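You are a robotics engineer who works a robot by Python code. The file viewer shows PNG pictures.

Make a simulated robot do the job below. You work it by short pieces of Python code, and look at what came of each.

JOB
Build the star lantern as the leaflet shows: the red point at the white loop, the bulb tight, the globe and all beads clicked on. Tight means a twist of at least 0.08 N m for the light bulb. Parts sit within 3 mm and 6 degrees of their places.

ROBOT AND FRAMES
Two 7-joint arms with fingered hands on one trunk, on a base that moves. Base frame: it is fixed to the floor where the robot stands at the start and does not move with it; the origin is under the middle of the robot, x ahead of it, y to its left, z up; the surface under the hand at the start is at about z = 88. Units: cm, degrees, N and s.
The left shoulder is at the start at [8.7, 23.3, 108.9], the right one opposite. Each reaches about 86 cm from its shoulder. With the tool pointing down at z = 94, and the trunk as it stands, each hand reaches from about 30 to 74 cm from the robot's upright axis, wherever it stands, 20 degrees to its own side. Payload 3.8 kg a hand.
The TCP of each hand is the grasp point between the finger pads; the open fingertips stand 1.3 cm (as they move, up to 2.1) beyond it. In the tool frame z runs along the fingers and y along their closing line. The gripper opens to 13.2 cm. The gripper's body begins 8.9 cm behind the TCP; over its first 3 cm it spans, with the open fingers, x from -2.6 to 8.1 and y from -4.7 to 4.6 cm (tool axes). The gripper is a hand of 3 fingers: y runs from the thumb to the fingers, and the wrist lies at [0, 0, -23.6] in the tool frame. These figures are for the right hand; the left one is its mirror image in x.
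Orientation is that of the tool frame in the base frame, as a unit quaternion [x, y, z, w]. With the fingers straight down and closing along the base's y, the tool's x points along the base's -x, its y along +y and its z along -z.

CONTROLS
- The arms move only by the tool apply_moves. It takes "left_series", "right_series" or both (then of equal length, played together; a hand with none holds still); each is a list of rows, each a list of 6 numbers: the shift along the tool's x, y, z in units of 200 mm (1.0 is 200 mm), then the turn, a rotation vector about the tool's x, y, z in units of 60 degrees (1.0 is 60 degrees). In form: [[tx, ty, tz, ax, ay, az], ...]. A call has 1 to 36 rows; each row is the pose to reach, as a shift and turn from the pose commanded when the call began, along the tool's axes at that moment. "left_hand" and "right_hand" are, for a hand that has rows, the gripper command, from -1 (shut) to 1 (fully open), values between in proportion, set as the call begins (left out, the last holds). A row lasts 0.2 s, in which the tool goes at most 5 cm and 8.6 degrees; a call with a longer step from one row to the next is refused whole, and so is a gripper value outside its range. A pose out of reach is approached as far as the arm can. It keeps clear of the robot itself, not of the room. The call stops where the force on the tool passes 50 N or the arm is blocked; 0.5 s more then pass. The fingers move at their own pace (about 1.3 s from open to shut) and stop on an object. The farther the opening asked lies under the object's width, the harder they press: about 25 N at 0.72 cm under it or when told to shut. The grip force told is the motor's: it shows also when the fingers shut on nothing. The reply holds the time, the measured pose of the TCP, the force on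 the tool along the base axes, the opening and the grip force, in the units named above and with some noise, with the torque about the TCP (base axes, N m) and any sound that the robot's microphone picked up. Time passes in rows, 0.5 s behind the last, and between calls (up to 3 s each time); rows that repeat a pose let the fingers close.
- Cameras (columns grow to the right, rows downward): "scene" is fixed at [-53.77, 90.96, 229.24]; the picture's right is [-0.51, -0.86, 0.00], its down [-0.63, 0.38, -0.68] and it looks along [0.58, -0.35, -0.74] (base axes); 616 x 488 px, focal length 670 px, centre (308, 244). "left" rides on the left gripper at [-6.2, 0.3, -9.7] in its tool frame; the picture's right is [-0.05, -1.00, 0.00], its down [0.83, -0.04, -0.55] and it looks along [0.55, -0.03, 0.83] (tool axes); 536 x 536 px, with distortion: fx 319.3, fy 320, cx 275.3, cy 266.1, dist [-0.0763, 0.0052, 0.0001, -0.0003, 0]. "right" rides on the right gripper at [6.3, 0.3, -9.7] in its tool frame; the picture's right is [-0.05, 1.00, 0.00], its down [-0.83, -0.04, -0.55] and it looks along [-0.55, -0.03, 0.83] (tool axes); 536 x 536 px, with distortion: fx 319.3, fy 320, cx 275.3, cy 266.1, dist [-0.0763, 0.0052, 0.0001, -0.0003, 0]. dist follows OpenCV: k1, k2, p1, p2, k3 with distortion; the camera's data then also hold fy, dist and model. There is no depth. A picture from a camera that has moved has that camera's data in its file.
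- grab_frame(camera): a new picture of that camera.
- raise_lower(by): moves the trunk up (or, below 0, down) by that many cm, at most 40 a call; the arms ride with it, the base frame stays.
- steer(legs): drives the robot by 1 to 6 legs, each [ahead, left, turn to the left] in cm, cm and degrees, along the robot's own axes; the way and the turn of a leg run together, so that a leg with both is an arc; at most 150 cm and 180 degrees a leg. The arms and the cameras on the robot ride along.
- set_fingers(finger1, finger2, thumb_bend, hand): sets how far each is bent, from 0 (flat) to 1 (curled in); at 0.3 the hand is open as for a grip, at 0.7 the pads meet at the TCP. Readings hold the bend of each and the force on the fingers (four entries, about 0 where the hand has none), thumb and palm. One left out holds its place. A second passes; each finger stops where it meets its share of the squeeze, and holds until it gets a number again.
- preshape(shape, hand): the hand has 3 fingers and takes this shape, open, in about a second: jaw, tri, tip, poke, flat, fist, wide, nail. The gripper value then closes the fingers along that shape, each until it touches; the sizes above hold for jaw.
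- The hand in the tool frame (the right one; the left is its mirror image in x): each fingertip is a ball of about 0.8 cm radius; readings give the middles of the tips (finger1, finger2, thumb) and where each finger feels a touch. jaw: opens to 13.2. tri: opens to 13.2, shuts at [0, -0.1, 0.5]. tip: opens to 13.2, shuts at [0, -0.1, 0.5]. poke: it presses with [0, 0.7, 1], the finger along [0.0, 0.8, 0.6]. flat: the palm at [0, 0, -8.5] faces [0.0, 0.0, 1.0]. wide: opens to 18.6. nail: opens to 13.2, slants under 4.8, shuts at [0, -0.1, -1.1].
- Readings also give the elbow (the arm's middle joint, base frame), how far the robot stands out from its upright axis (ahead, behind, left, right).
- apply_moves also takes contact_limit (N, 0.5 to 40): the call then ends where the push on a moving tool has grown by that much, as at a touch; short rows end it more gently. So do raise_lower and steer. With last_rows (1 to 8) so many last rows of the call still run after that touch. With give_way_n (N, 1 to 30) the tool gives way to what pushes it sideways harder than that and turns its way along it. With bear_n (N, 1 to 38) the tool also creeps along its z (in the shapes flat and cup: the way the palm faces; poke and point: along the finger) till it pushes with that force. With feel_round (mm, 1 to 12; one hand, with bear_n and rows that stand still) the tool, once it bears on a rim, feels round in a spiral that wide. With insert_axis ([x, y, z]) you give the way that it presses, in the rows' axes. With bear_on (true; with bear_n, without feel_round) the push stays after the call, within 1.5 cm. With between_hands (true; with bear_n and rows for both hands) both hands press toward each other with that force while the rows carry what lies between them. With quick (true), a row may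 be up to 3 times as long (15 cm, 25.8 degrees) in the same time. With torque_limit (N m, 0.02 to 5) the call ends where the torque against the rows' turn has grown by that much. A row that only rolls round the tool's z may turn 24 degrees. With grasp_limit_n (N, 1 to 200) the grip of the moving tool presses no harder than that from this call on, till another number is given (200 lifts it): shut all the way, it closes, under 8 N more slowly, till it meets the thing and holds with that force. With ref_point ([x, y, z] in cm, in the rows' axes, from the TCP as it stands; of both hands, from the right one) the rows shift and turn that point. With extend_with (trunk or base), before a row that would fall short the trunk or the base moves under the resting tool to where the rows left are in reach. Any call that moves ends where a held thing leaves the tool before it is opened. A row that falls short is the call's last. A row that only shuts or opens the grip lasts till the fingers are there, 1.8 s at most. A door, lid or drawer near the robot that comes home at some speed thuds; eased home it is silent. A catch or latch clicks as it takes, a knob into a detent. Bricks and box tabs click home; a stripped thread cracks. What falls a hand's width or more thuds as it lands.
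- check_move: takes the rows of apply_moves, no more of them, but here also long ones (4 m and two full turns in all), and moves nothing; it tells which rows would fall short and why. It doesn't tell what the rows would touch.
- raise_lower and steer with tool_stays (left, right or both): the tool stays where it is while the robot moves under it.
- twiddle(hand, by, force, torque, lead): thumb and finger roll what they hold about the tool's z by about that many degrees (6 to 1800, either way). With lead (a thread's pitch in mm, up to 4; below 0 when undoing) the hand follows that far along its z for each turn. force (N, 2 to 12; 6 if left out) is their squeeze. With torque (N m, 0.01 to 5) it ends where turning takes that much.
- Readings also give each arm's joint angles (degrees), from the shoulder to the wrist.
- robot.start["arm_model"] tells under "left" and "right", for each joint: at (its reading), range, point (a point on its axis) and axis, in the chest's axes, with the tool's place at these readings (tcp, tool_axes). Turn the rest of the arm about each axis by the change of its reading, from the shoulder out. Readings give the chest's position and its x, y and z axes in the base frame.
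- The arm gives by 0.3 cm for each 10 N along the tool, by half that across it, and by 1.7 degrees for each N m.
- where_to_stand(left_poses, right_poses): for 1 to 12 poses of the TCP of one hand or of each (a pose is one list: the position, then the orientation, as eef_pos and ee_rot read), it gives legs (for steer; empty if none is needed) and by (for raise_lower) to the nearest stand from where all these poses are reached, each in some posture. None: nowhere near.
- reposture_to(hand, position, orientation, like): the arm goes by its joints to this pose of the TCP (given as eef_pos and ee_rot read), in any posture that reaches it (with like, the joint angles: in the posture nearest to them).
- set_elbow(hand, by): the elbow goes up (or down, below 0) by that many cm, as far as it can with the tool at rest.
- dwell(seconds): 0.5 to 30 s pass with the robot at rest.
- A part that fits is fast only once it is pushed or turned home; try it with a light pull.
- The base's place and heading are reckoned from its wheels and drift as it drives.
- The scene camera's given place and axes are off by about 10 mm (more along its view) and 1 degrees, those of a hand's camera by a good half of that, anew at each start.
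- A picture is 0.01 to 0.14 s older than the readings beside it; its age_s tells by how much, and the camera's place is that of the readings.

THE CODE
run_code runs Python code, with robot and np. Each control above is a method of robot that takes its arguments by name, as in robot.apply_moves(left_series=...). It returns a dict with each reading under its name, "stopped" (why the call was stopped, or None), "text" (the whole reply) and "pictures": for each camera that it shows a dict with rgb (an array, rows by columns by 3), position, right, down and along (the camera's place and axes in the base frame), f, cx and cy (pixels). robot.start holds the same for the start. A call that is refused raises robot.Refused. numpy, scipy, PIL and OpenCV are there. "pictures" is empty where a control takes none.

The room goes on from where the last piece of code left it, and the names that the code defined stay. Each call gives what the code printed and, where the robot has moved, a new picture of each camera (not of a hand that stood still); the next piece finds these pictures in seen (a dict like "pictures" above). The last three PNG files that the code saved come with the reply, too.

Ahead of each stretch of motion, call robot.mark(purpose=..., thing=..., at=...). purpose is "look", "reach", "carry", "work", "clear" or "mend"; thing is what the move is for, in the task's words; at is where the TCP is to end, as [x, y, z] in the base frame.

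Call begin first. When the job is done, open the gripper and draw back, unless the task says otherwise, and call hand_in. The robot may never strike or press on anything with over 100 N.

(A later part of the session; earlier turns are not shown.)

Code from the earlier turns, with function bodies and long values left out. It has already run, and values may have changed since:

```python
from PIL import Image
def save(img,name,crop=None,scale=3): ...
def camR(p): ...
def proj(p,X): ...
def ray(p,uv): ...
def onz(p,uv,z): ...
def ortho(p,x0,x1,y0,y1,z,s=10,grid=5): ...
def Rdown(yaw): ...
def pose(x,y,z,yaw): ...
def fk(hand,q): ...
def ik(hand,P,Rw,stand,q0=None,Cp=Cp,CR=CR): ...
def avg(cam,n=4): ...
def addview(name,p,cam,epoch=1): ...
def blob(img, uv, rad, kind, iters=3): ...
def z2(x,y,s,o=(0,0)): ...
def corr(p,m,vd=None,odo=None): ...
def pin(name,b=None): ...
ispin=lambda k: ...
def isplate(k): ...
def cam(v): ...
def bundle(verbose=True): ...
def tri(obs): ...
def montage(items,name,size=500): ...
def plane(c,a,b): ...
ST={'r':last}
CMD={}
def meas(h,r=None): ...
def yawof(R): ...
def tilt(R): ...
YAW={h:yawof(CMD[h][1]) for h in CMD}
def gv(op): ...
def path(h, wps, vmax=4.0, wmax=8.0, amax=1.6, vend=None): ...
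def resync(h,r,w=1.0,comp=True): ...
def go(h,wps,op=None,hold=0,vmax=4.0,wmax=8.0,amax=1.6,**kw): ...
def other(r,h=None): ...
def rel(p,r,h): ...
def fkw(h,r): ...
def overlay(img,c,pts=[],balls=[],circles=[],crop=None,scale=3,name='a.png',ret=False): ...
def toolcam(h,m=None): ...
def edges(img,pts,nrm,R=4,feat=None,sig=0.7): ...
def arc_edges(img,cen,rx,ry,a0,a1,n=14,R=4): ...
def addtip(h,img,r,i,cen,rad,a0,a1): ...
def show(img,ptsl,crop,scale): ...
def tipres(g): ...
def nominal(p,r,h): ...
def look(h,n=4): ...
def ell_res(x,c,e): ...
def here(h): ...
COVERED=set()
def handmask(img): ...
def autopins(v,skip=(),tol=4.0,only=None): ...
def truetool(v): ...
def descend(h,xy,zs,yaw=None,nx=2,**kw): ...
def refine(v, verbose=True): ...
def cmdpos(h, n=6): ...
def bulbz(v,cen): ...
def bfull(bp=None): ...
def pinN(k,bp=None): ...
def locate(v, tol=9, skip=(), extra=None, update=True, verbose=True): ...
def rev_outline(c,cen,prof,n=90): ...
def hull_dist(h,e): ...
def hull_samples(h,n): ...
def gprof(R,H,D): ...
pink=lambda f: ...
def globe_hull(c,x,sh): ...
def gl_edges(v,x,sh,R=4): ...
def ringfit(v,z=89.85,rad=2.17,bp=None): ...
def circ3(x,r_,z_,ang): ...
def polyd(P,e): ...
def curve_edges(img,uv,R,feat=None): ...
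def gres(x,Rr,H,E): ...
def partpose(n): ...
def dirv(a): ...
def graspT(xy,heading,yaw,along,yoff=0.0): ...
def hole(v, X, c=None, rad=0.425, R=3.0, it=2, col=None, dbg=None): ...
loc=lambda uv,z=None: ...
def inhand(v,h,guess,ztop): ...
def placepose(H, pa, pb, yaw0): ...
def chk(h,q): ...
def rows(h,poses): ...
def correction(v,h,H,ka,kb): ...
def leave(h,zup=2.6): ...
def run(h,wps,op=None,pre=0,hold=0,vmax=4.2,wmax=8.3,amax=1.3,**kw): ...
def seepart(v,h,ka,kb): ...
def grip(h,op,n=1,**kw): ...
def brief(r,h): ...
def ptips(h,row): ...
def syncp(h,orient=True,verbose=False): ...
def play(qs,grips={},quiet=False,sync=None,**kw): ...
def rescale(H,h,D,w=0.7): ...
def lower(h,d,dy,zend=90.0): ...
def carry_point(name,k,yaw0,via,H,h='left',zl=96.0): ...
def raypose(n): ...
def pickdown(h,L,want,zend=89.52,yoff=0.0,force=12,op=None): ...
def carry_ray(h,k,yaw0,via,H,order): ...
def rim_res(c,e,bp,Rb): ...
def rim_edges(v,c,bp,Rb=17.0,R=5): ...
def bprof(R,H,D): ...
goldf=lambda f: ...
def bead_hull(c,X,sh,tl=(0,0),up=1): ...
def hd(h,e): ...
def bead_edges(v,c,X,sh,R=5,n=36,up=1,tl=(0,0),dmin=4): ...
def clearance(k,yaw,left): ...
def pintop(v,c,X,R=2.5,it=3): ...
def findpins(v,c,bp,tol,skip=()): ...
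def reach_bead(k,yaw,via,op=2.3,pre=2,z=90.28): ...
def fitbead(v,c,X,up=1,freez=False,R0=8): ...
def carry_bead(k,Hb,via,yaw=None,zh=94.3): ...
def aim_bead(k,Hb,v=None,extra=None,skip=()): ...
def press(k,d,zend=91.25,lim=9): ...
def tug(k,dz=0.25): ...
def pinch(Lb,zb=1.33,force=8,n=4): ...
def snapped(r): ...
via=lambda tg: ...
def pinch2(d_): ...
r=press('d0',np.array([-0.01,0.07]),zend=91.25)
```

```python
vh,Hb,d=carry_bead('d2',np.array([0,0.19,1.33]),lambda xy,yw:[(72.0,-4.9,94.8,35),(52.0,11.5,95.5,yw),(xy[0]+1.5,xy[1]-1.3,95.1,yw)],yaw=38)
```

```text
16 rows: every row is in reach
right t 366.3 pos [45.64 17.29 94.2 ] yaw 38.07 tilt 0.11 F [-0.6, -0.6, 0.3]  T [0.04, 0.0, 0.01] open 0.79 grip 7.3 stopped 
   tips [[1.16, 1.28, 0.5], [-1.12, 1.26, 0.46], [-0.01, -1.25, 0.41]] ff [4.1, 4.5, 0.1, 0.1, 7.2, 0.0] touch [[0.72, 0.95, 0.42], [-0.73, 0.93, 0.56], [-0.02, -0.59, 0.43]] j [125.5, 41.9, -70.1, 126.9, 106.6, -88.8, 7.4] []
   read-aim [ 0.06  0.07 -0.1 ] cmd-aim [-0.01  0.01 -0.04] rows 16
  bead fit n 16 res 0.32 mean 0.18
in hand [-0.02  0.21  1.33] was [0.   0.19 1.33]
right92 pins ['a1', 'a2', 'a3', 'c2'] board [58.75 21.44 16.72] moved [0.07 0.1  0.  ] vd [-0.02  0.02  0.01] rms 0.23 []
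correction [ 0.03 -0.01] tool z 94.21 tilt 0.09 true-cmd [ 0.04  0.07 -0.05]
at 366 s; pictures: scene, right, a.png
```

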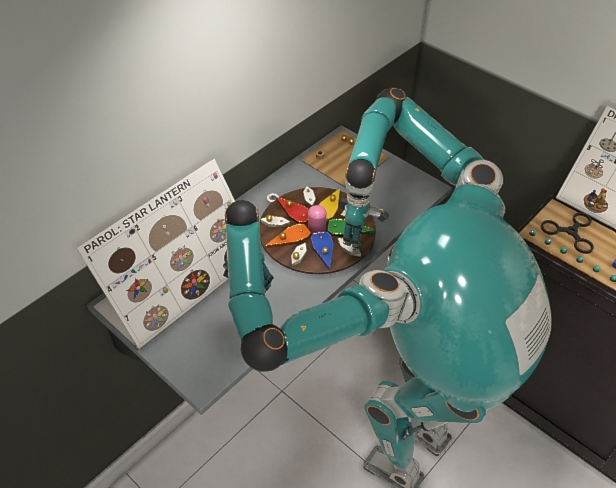

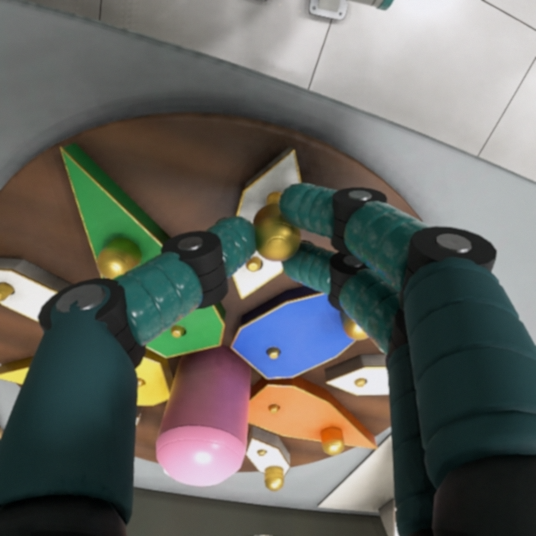

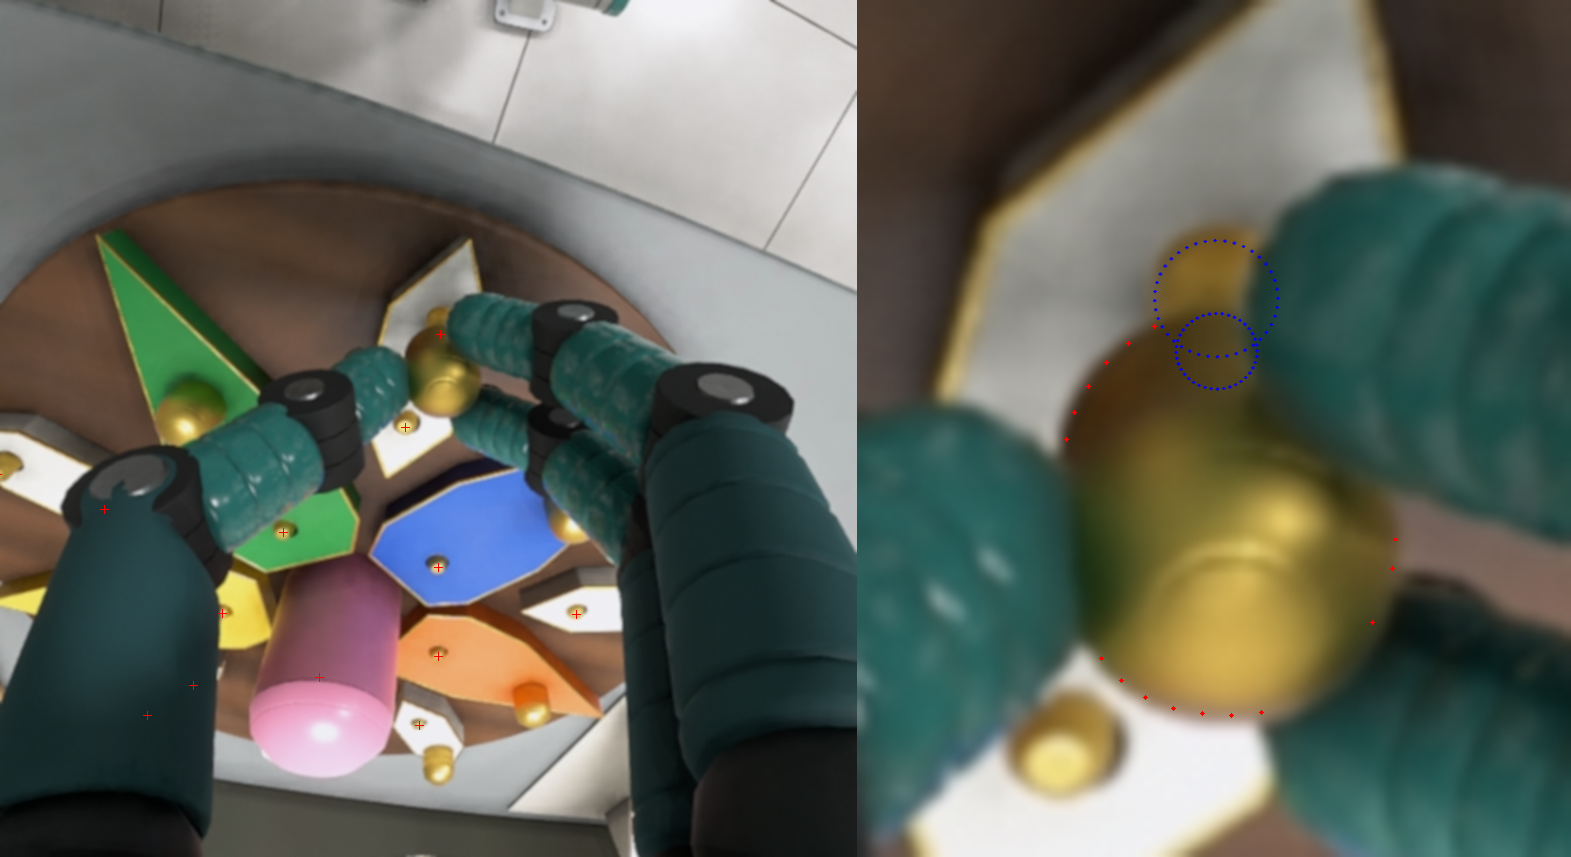

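```python
r=press('d2',np.array([0.0,-0.02]),zend=91.25)
if snapped(r): print('pull',tug('d2',0.18))
```

```text
right t 369.0 pos [45.6  17.28 92.04] yaw 38.03 tilt 0.26 F [0.2, -0.6, 0.1]  T [0.01, 0.0, -0.02] open 0.95 grip 7.5 stopped stopped in row 11 (right hand): the force on the tool changed by as much as
   tips [[1.16, 1.28, 0.5], [-1.14, 1.15, 0.42], [-0.06, -1.23, 0.28]] ff [5.8, 6.2, 0.0, 0.1, 7.1, 0.1] touch [[0.76, 0.87, 0.21], [-0.71, 0.78, 0.42], [0.07, -0.52, 0.35]] j [123.2, 41.2, -72.0, 127.9, 102.9, -87.4, 8.3] []
   read-aim [0.03 0.07 0.79] cmd-aim [-0.04  0.01  0.75] rows 12
at 369 s; pictures: scene, right, a.png
```

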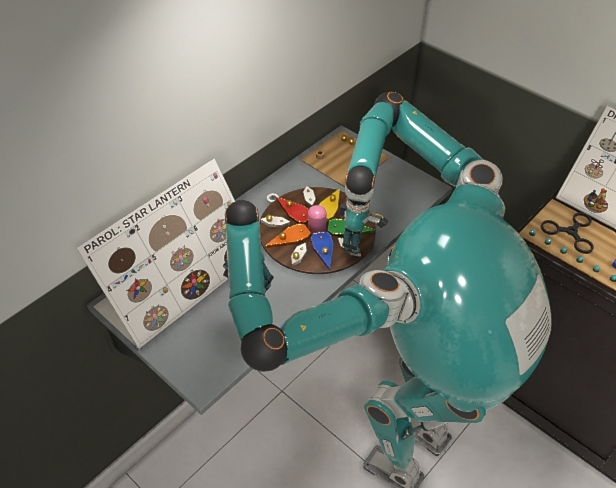

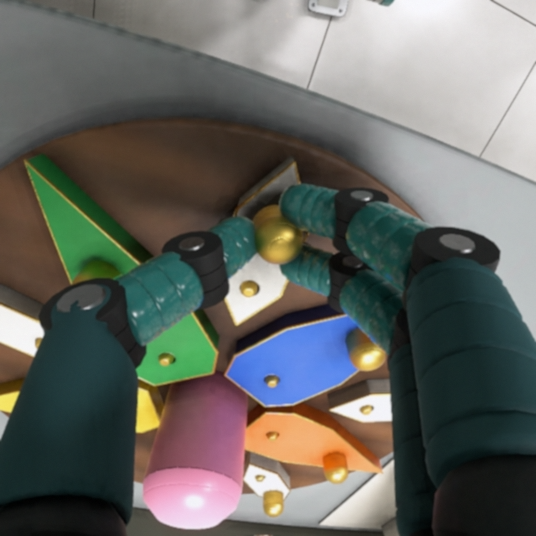

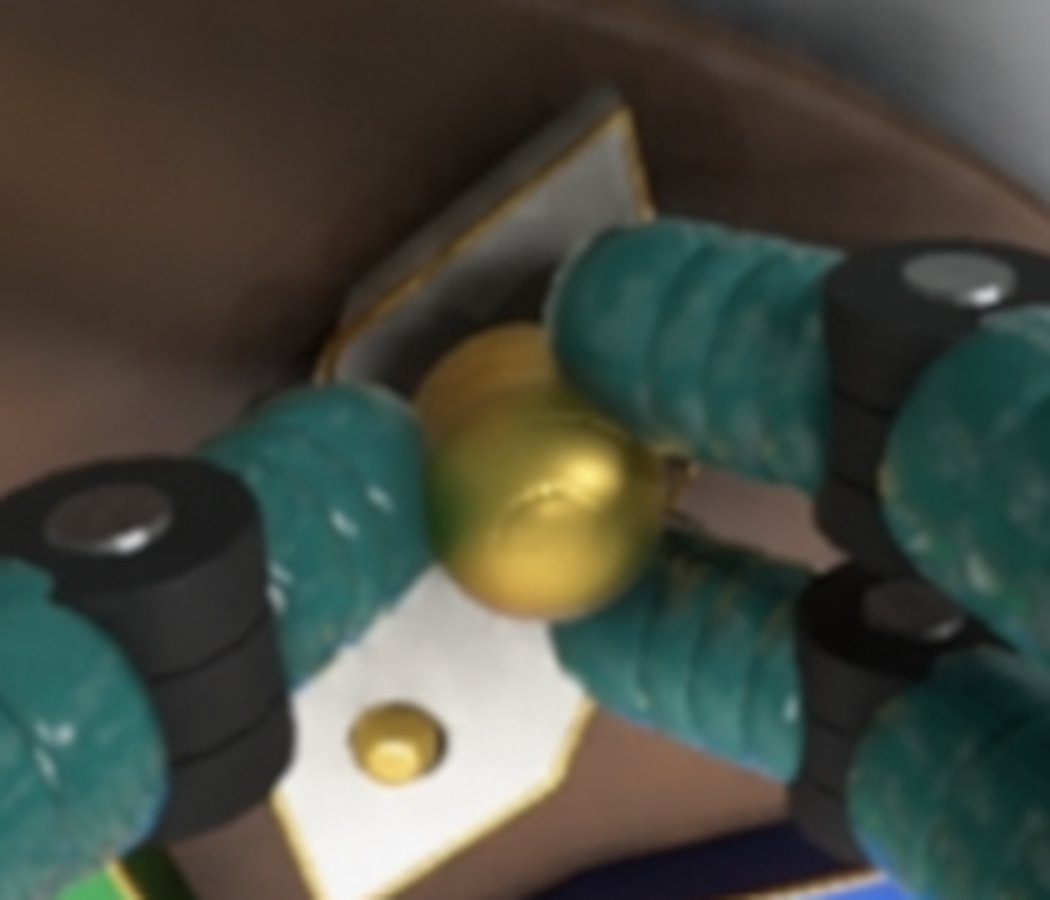

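```python
vh,Hb2,d=aim_bead('d2',np.array([0,0.2,1.33]),v=look('right',8))
print(CMD['right'][0])
```

```text
bead fit n 17 res 0.90 mean 0.79
in hand [-0.11  0.23  1.33] was [0.   0.2  1.33]
right94 pins ['a1', 'a2', 'a3', 'c2'] board [58.66 21.36 16.8 ] moved [-0.06 -0.03  0.08] vd [-0.02  0.02  0.01] rms 0.21 []
correction [-0.07 -0.22] tool z 91.97 tilt 0.27 true-cmd [ 0.04  0.11 -0.03]
[45.54 17.22 92.  ]
at 369 s; pictures: a.png
```

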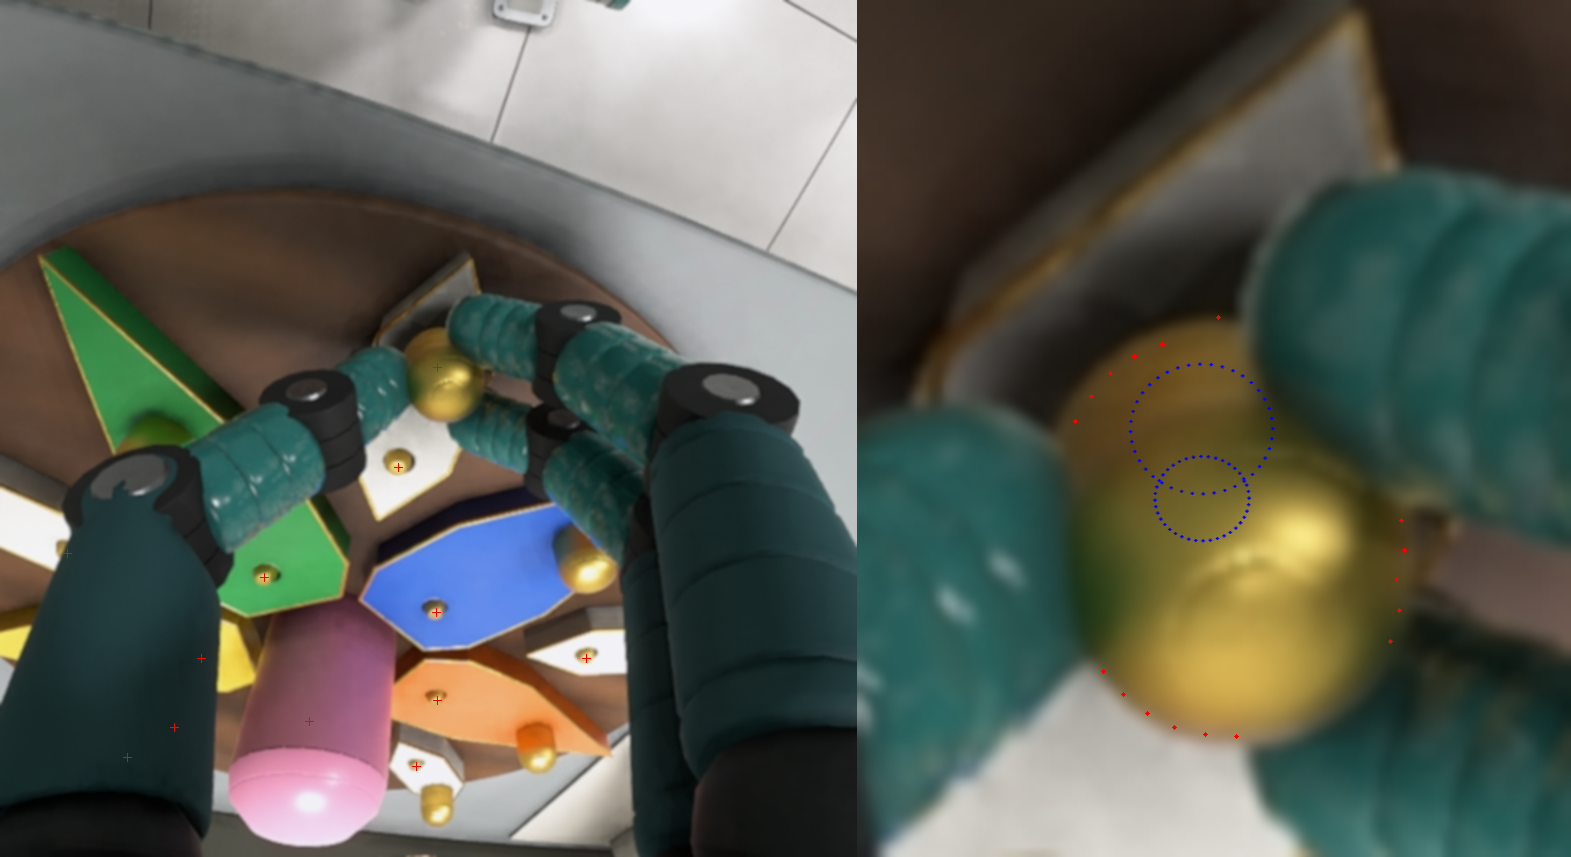

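```python
P=pinN('d2'); robot.mark(purpose="work",thing="bead",at=[float(P[0]),float(P[1]),91.7])
r=descend('right',CMD['right'][0][:2]+np.array([-0.05,-0.17]),[92.0,91.9]+list(np.arange(91.77,91.2,-0.13)),contact_limit=14)
v=look('right'); save(v['p']['rgb'],'a.png',(170,140,380,320),5)
if snapped(r): print('pull',tug('d2',0.18))
```

```text
right t 370.7 pos [45.68 17.17 91.61] yaw 37.92 tilt 0.41 F [3.4, -0.5, 9.8]  T [-0.09, -0.12, -0.02] open 0.81 grip 8.2 stopped 
   tips [[1.16, 1.28, 0.5], [-1.16, 1.04, 0.47], [0.05, -1.14, 0.36]] ff [5.5, 6.8, 0.0, 0.1, 16.1, 0.0] touch [[0.82, 0.89, 0.35], [-0.7, 0.78, 0.54], [-0.1, -1.0, 0.92]] j [122.8, 41.2, -72.3, 128.6, 102.0, -87.3, 8.9] []
   read-aim [0.19 0.12 0.36] cmd-aim [ 0.04  0.03 -0.04] rows 7
at 371 s; pictures: scene, right, a.png
```

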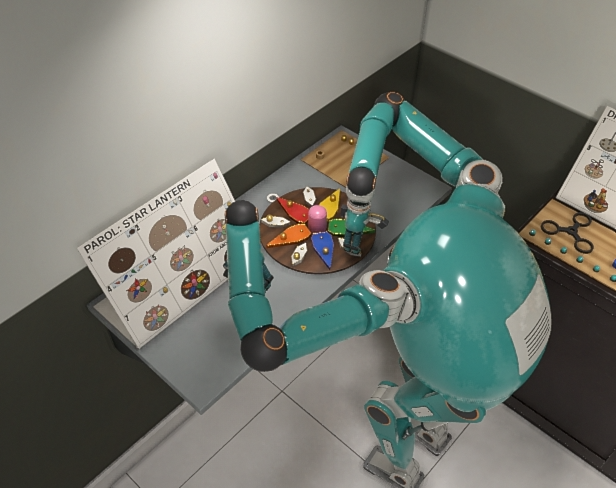

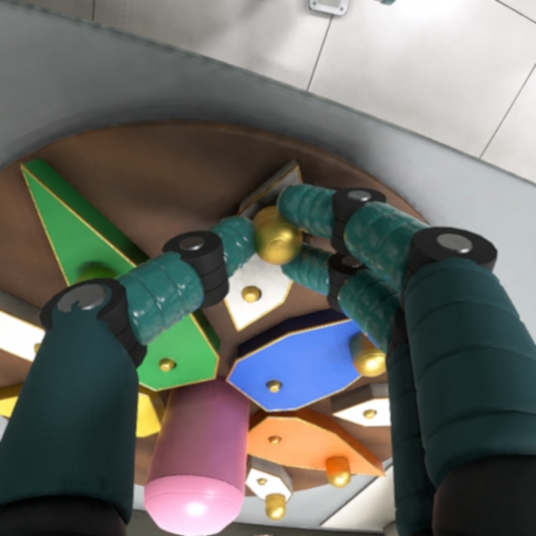

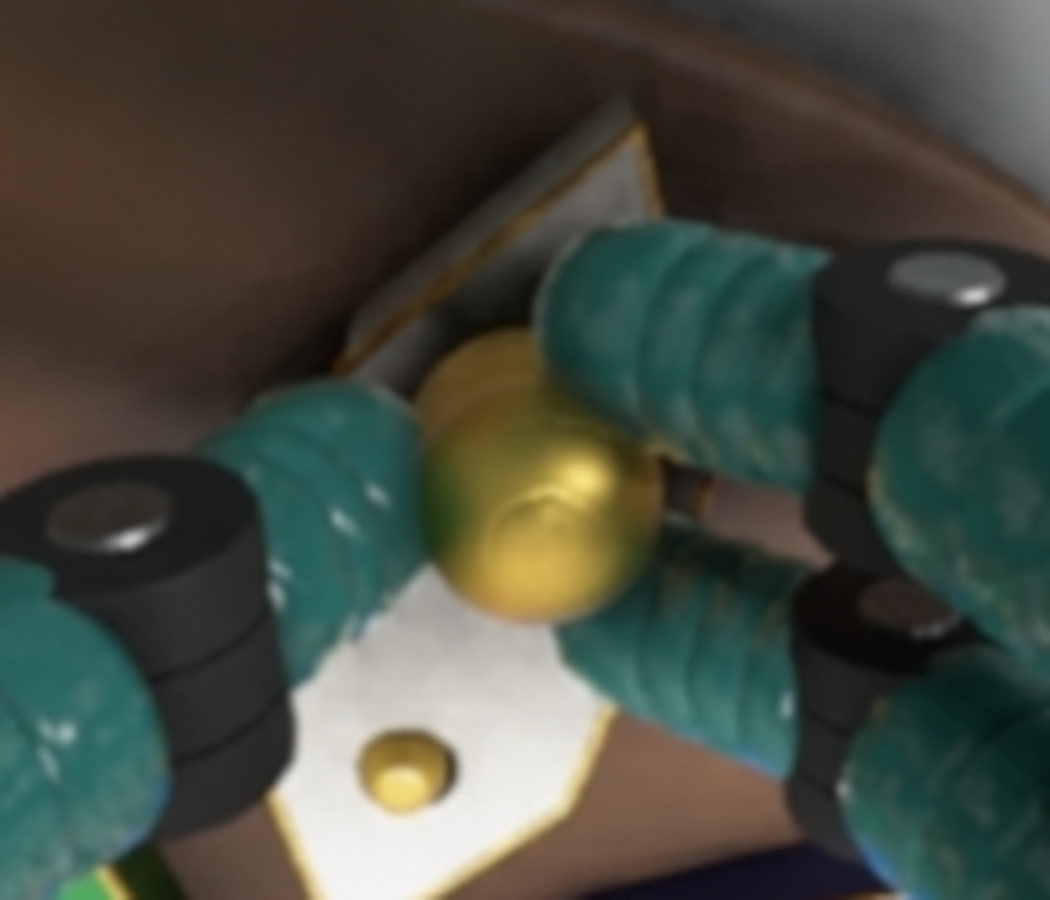

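```python
robot.mark(purpose="mend",thing="bead",at=[45.6,17.15,91.9])
print('pull',tug('d2',0.16))
v=look('right'); save(v['p']['rgb'],'a.png',(170,140,380,320),5)
```

```text
right t 371.6 pos [45.58 17.09 91.9 ] yaw 37.92 tilt 0.41 F [1.7, 2.0, -0.9] [1.46, 1.72, -0.84] T [0.01, -0.04, 0.0] open 0.78 grip 8.7 stopped 
   tips [[1.16, 1.28, 0.5], [-1.16, 1.04, 0.47], [0.05, -1.14, 0.36]] ff [5.1, 5.9, 0.1, 0.0, 6.3, 0.0] touch [[0.67, 0.77, 0.38], [-0.7, 0.75, 0.56], [0.06, -0.62, 0.36]] j [123.0, 41.4, -72.0, 128.5, 102.6, -87.4, 8.6] []
   read-aim [0.06 0.01 0.03] cmd-aim [0.   0.   0.01] rows 4
pull -0.84
at 372 s; pictures: scene, a.png
```

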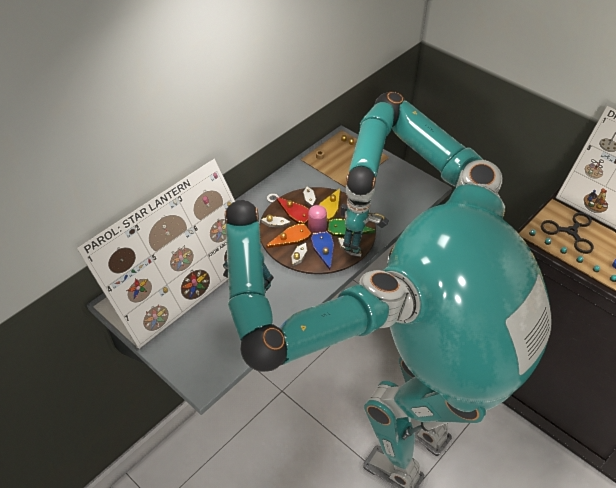

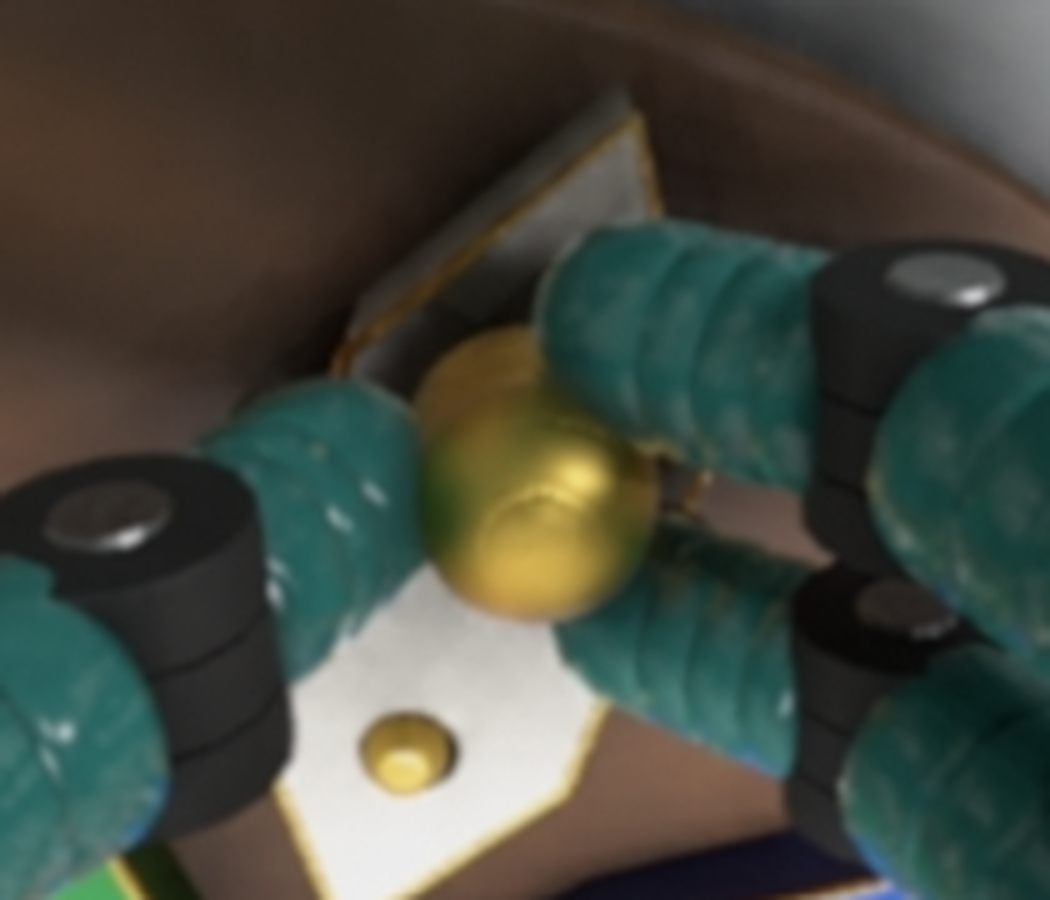

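```python
p=CMD['right'][0]+np.array([0.05,0.08,0.0])
robot.mark(purpose="mend",thing="bead",at=[float(x) for x in p])
r=play({'right':[np.r_[p,YAW['right']]]*2},{'right':gv(2.3)})
v=look('right',8); locate(v,tol=7,skip=['d2'],update=False)
t,R=truetool(v); P=pinN('d2',v['bp']); print('pin in tool',R.inv().apply(P-t))
a=overlay(v['p']['rgb'],cam(v),circles=[(P,0.25),(P-[0,0,0.85],0.85)],crop=(215,165,335,285),scale=8,ret=True); Image.fromarray(a).save('a.png')
```

```text
right t 373.0 pos [45.46 17.27 91.85] yaw 38.07 tilt 0.11 F [-0.3, 0.0, -0.3]  T [0.0, -0.03, -0.01] open 2.39 grip 0.0 stopped 
   tips [[1.21, 1.85, 0.48], [-1.17, 2.0, 0.5], [0.0, -1.98, 0.45]] ff [0.0, 0.0, 0.0, 0.0, 0.0, 0.0] touch None j [123.0, 41.2, -72.0, 128.3, 102.7, -87.4, 8.6] []
   read-aim [-0.11  0.11 -0.03] cmd-aim [-0.02  0.04  0.03] rows 2
right97 pins ['a1', 'a2', 'a3', 'c2'] board [58.58 21.37 17.  ] moved [-0.11 -0.01  0.25] vd [ 0.03  0.06 -0.03] rms 0.24 []
pin in tool [0.01 0.1  0.71]
at 373 s; pictures: scene, right, a.png
```

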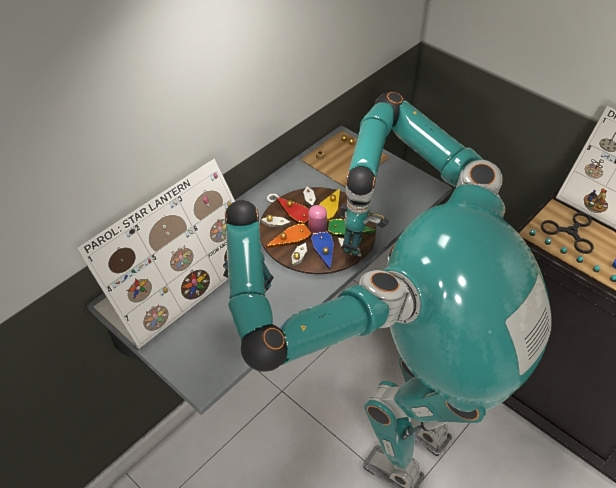

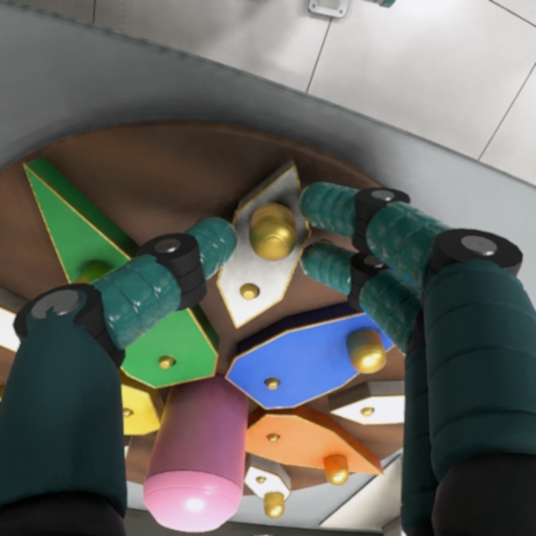

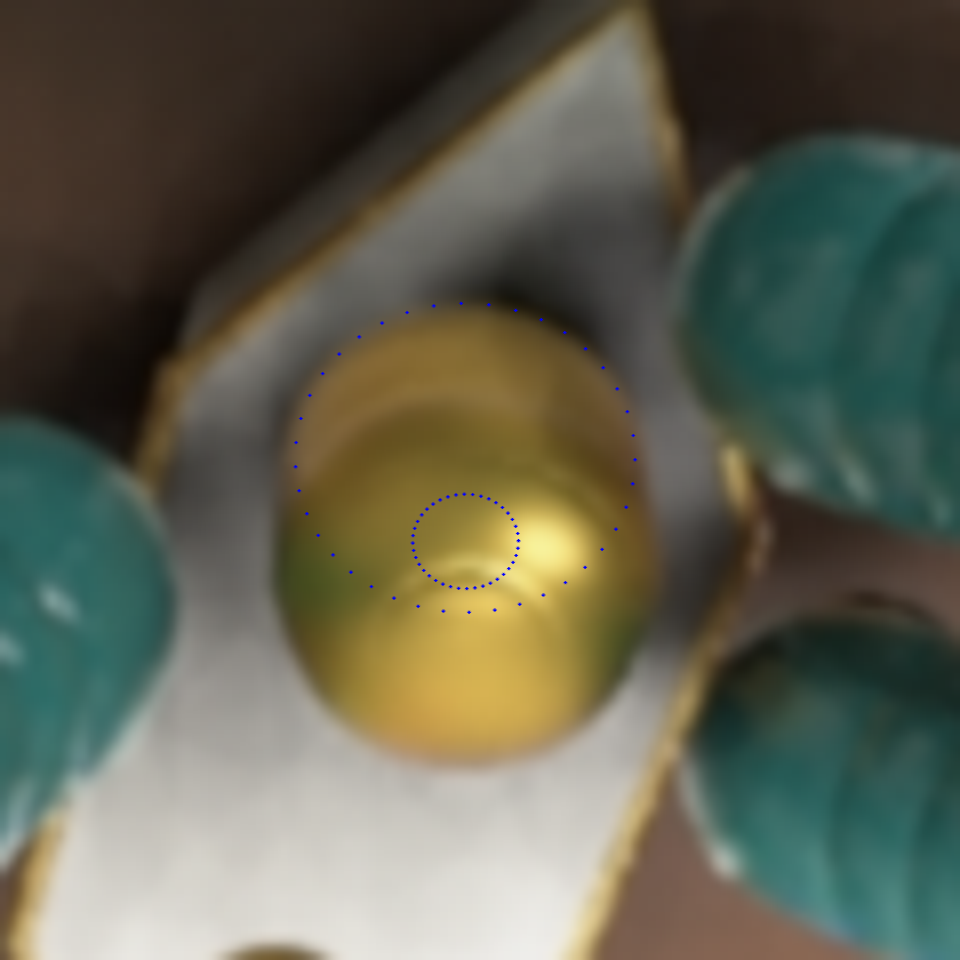

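```python
for z in (90.3,90.4,90.5,90.6,90.7):
    X,e=fitbead(v,cam(v),np.r_[P[:2],z]); print(z,'offset from pin in tool',R.inv().apply(X-P)[:2],'in tool',R.inv().apply(X-t))
```

```text
bead fit n 40 res 1.07 mean 1.03
90.3 offset from pin in tool [-0.09 -0.01] in tool [-0.08  0.09  1.57]
  bead fit n 40 res 0.94 mean 0.77
90.4 offset from pin in tool [-0.05 -0.01] in tool [-0.03  0.09  1.47]
  bead fit n 40 res 0.83 mean 0.56
90.5 offset from pin in tool [ 0. -0.] in tool [0.01 0.1  1.37]
  bead fit n 40 res 0.75 mean 0.32
90.6 offset from pin in tool [ 0.05 -0.  ] in tool [0.06 0.1  1.27]
  bead fit n 40 res 0.70 mean 0.08
90.7 offset from pin in tool [0.1 0. ] in tool [0.11 0.1  1.17]
at 373 s; pictures: none, as the robot has not moved
```

```python
robot.mark(purpose="mend",thing="bead",at=[45.6,17.15,91.7])
v,Hb=pinch2(np.array([0,-0.06,-0.03]))
print(ST['r']['right_mean force'])
f=np.array(ST['r']['right_mean force'])
if np.linalg.norm(f[:2])<2.0:
    z0=CMD['right'][0][2]
    r=descend('right',CMD['right'][0][:2],list(np.arange(z0-0.13,91.22,-0.13)),contact_limit=14)
    v=look('right'); save(v['p']['rgb'],'a.png',(170,140,380,320),5)
    if snapped(r): print('pull',tug('d2',0.18))
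```

```text
right t 374.8 pos [45.52 17.17 91.87] yaw 38.07 tilt 0.11 F [0.5, -0.1, -0.2] [0.44, -0.3, 0.05] T [0.0, 0.01, -0.01] open 0.87 grip 7.9 stopped 
   tips [[1.21, 1.09, 0.51], [-1.21, 1.17, 0.52], [0.0, -1.33, 0.34]] ff [3.6, 4.5, 0.0, 0.1, 8.1, 0.0] touch [[0.64, 0.7, 0.42], [-0.87, 0.85, 0.5], [-0.14, -0.66, 0.39]] j [123.0, 41.2, -71.9, 128.5, 102.8, -87.4, 8.7] []
   read-aim [-0.07  0.02 -0.07] cmd-aim [-0.03 -0.   -0.02] rows 4
  bead fit n 18 res 1.22 mean 0.73
in hand [0.04 0.12 3.08]
[0.44, -0.3, 0.05]
right t 376.0 pos [45.65 17.13 91.61] yaw 38.07 tilt 0.49 F [-0.3, -0.7, 8.2]  T [0.0, -0.05, -0.01] open 0.89 grip 7.4 stopped 
   tips [[1.21, 1.09, 0.51], [-1.21, 1.17, 0.52], [0.0, -1.33, 0.34]] ff [3.6, 7.7, 0.1, 0.0, 12.3, 0.0] touch [[0.66, 0.65, 0.32], [-0.97, 0.84, 0.73], [-0.19, -0.95, 0.56]] j [122.7, 41.2, -72.2, 128.6, 102.1, -87.3, 8.7] ['heard: snap']
   read-aim [ 0.09 -0.01  0.34] cmd-aim [0.   0.   0.02] rows 5
right t 377.5 pos [45.53 17.18 91.78] yaw 37.92 tilt 0.16 F [0.4, 0.8, -0.3] [0.22, 0.67, -0.12] T [-0.02, -0.02, -0.01] open 0.86 grip 7.6 stopped 
   tips [[1.21, 1.09, 0.51], [-1.21, 1.17, 0.52], [0.0, -1.33, 0.34]] ff [4.3, 4.7, 0.1, 0.0, 6.7, 0.1] touch [[0.78, 0.61, 0.53], [-0.75, 0.79, 0.55], [-0.1, -0.7, 0.48]] j [122.9, 41.2, -72.0, 128.5, 102.6, -87.5, 8.6] []
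   read-aim [-0.03  0.04 -0.09] cmd-aim [ 0.    0.   -0.02] rows 4
pull -0.12
at 377 s; pictures: scene, right, b.png, a.png
```

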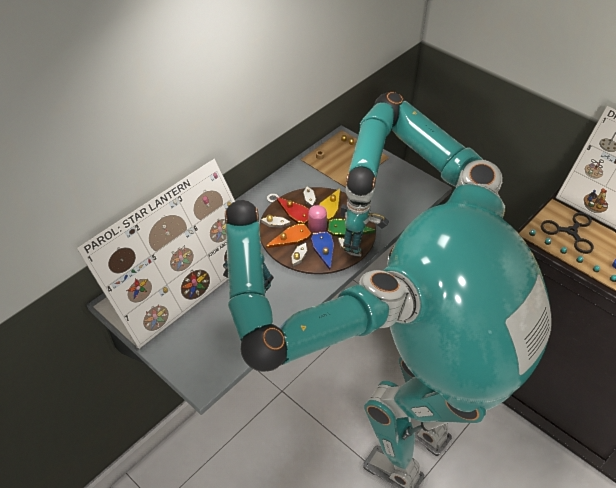

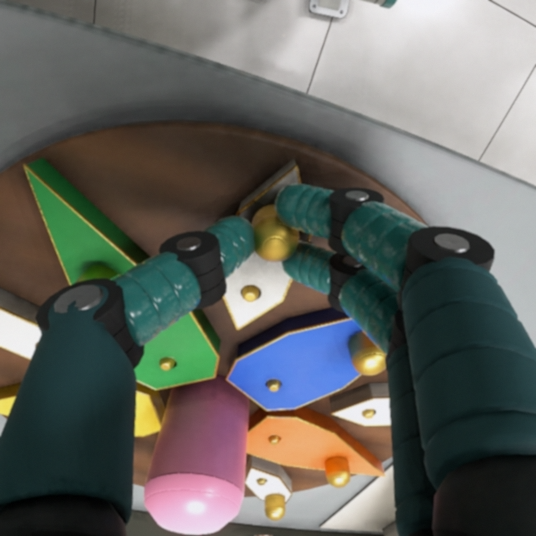

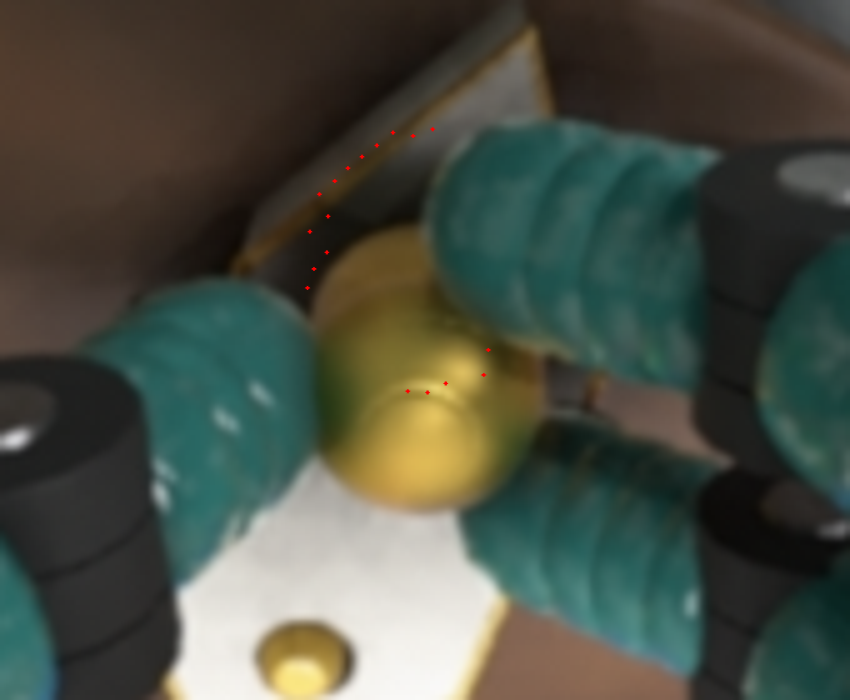

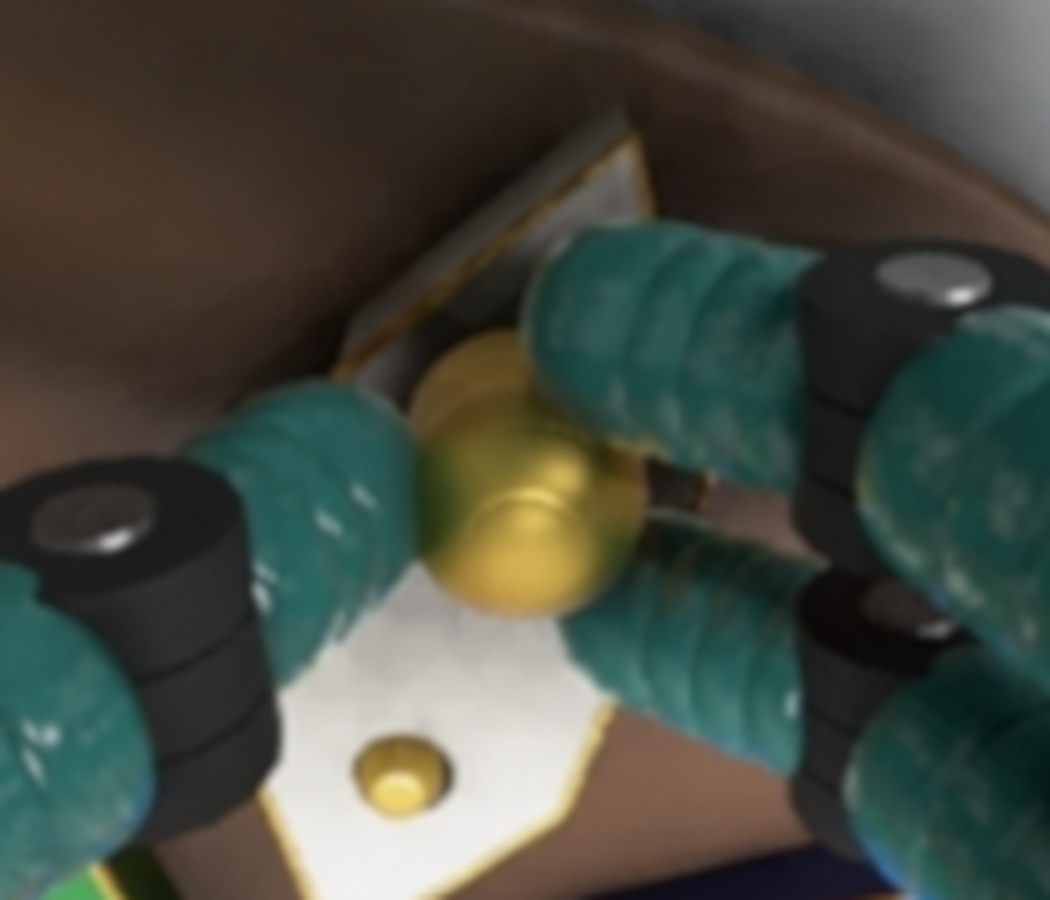

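```python
p=CMD['right'][0].copy(); robot.mark(purpose="work",thing="bead",at=[float(p[0]),float(p[1]),float(p[2]+0.15)])
r=play({'right':[np.r_[p[:2],p[2]+0.15,YAW['right']]]*3})
print(r['right_mean force'], r['text'][-300:])
```

```text
right t 378.1 pos [45.5  17.08 91.98] yaw 37.92 tilt 0.16 F [-0.1, -0.6, 0.2] [0.33, -0.14, -0.01] T [0.0, -0.01, 0.0] open 0.85 grip 8.3 stopped 
   tips [[1.21, 1.09, 0.51], [-1.21, 1.17, 0.52], [0.0, -1.33, 0.34]] ff [4.2, 4.5, 0.1, 0.1, 6.6, 0.0] touch [[0.71, 0.68, 0.49], [-0.77, 0.79, 0.51], [-0.04, -0.7, 0.47]] j [123.0, 41.3, -71.8, 128.4, 102.8, -87.6, 8.6] []
   read-aim [-0.06 -0.06 -0.03] cmd-aim [ 0.    0.   -0.02] rows 3
[0.33, -0.14, -0.01]  allow a turn about the tool's z of: [180.0, -180.0]
trunk travel left (down, up): [-38.3, 9.9]
robot x, y, heading: [17.56, 6.09, 22.1]
stands out: [47.0, 28.0, 60.7, 34.8]
chest position: [21.35, 7.12, 108.21]
chest axes: [[0.8328, 0.3393, -0.4374], [-0.3773, 0.9261, 0.0], [0.4051, 0.165, 0.8992]]
at 378 s; pictures: scene
```

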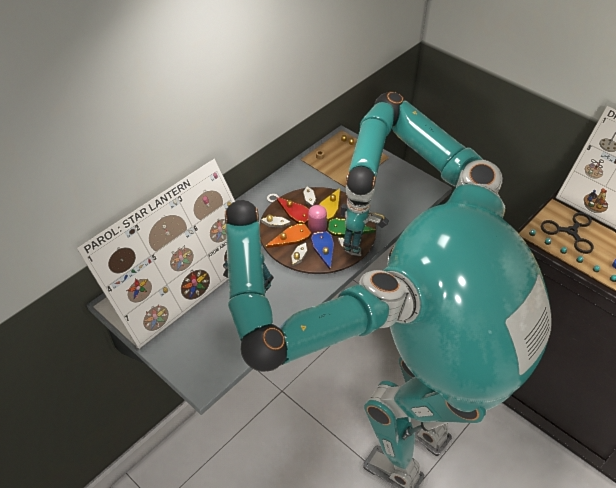

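```python
vl=look('left',6); Image.fromarray(vl['p']['rgb']).resize((1072,1072),Image.BICUBIC).save('b.png')
vh,Hb2,d=aim_bead('d2',np.array([0,0.14,1.37]),v=look('right',8))
```

```text
bead fit n 19 res 1.33 mean 1.29
in hand [-0.02  0.09  1.37] was [0.   0.14 1.37]
right101 pins ['a1', 'a2', 'a3', 'c2'] board [58.69 21.32 17.02] moved [ 0.   -0.05  0.27] vd [-0.05  0.03  0.01] rms 0.30 []
correction [0.02 0.08] tool z 91.90 tilt 0.18 true-cmd [-0.05 -0.03 -0.09]
at 378 s; pictures: b.png, a.png
```

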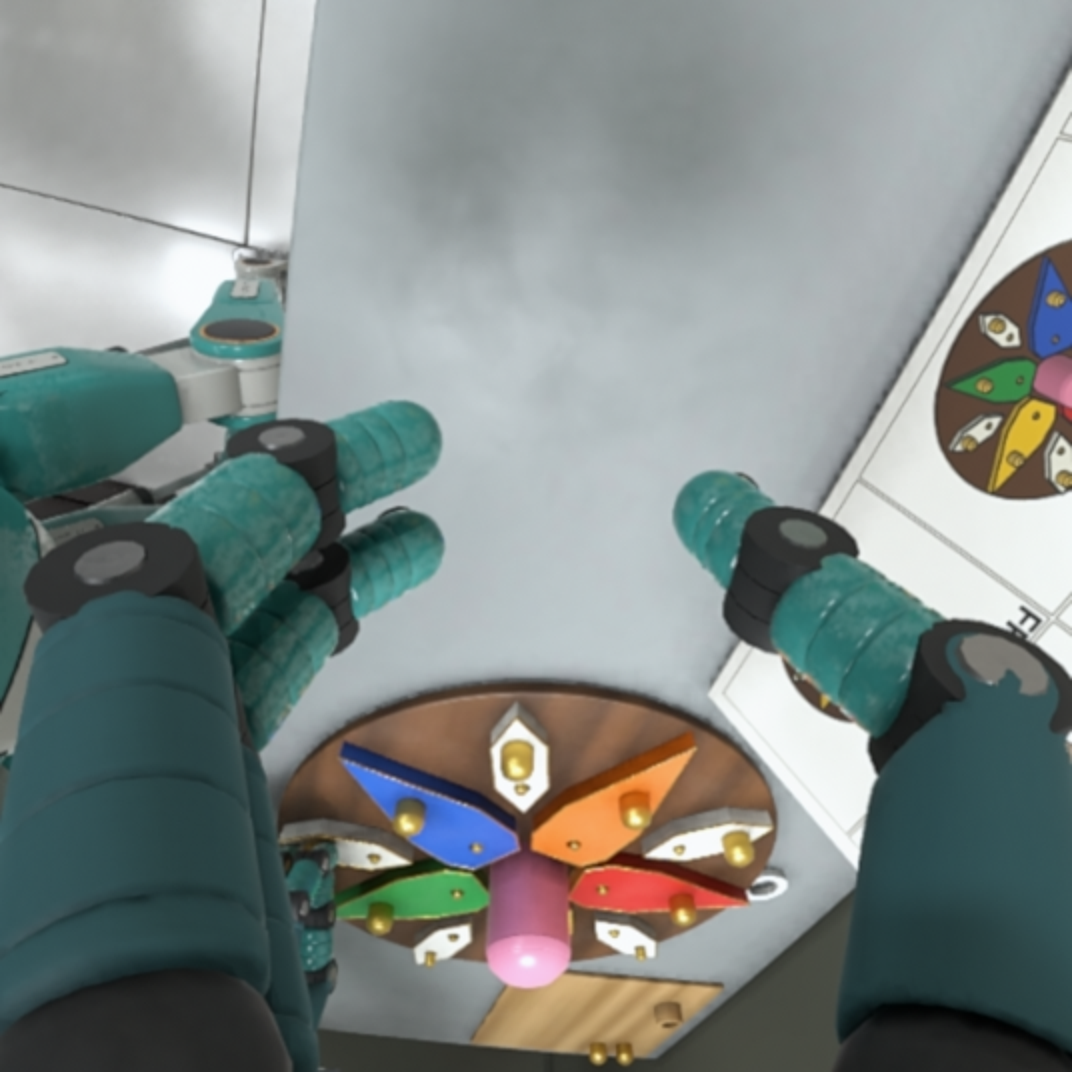

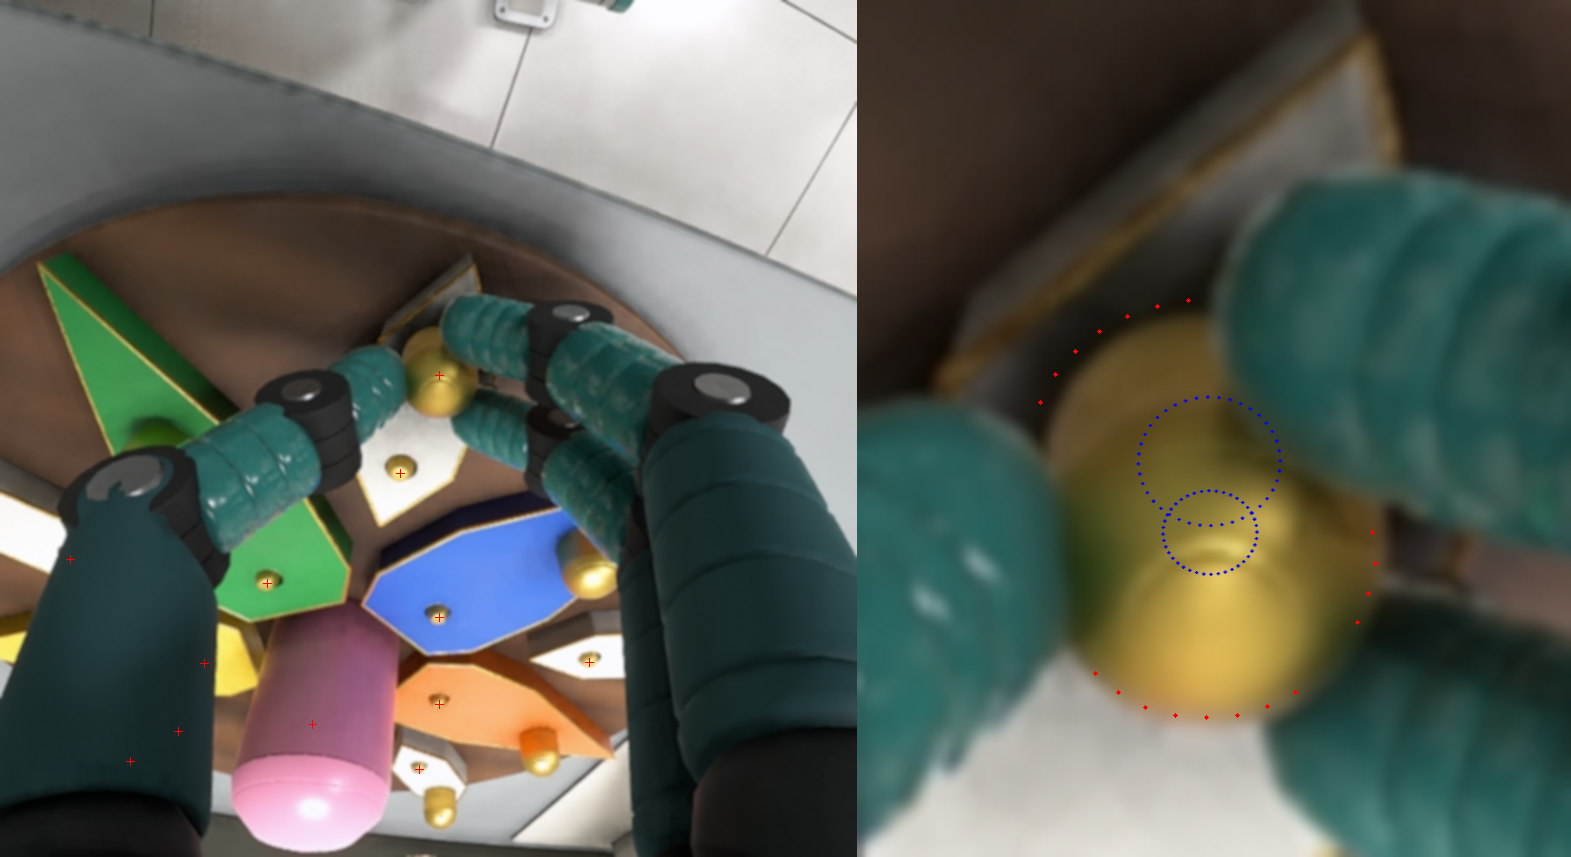

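```python
p=CMD['right'][0].copy(); robot.mark(purpose="mend",thing="bead",at=[float(p[0]),float(p[1]),93.1])
r=descend('right',p[:2]+np.array([0.01,0.03]),[92.12,92.26,92.45,92.75,93.1],contact_limit=3)
vh,Hb2,d=aim_bead('d2',np.array([0,0.12,1.37]),v=look('right',8))
```

```text
right t 379.2 pos [45.52 17.08 91.98] yaw 37.92 tilt 0.16 F [-1.1, -0.7, -5.5]  T [-0.02, 0.02, -0.02] open 0.85 grip 7.7 stopped stopped in row 3 (right hand): the force on the tool changed by as much as 
   tips [[1.21, 1.09, 0.51], [-1.21, 1.17, 0.52], [0.0, -1.33, 0.34]] ff [4.7, 4.4, 0.0, 0.0, 6.5, 0.1] touch [[0.68, 0.67, 0.53], [-0.71, 0.82, 0.52], [-0.15, -0.62, 0.47]] j [122.9, 41.3, -71.8, 128.4, 102.8, -87.6, 8.5] []
   read-aim [-0.05 -0.09 -1.12] cmd-aim [ 0.    0.   -1.14] rows 5
  bead fit n 19 res 1.24 mean 1.32
in hand [0.01 0.08 1.37] was [0.   0.12 1.37]
right102 pins ['a1', 'a2', 'a3', 'c2'] board [58.69 21.32 17.06] moved [ 0.   -0.03  0.2 ] vd [-0.05  0.04  0.01] rms 0.33 []
correction [0.02 0.09] tool z 91.90 tilt 0.20 true-cmd [-0.04 -0.06 -0.06]
at 379 s; pictures: scene, a.png
```

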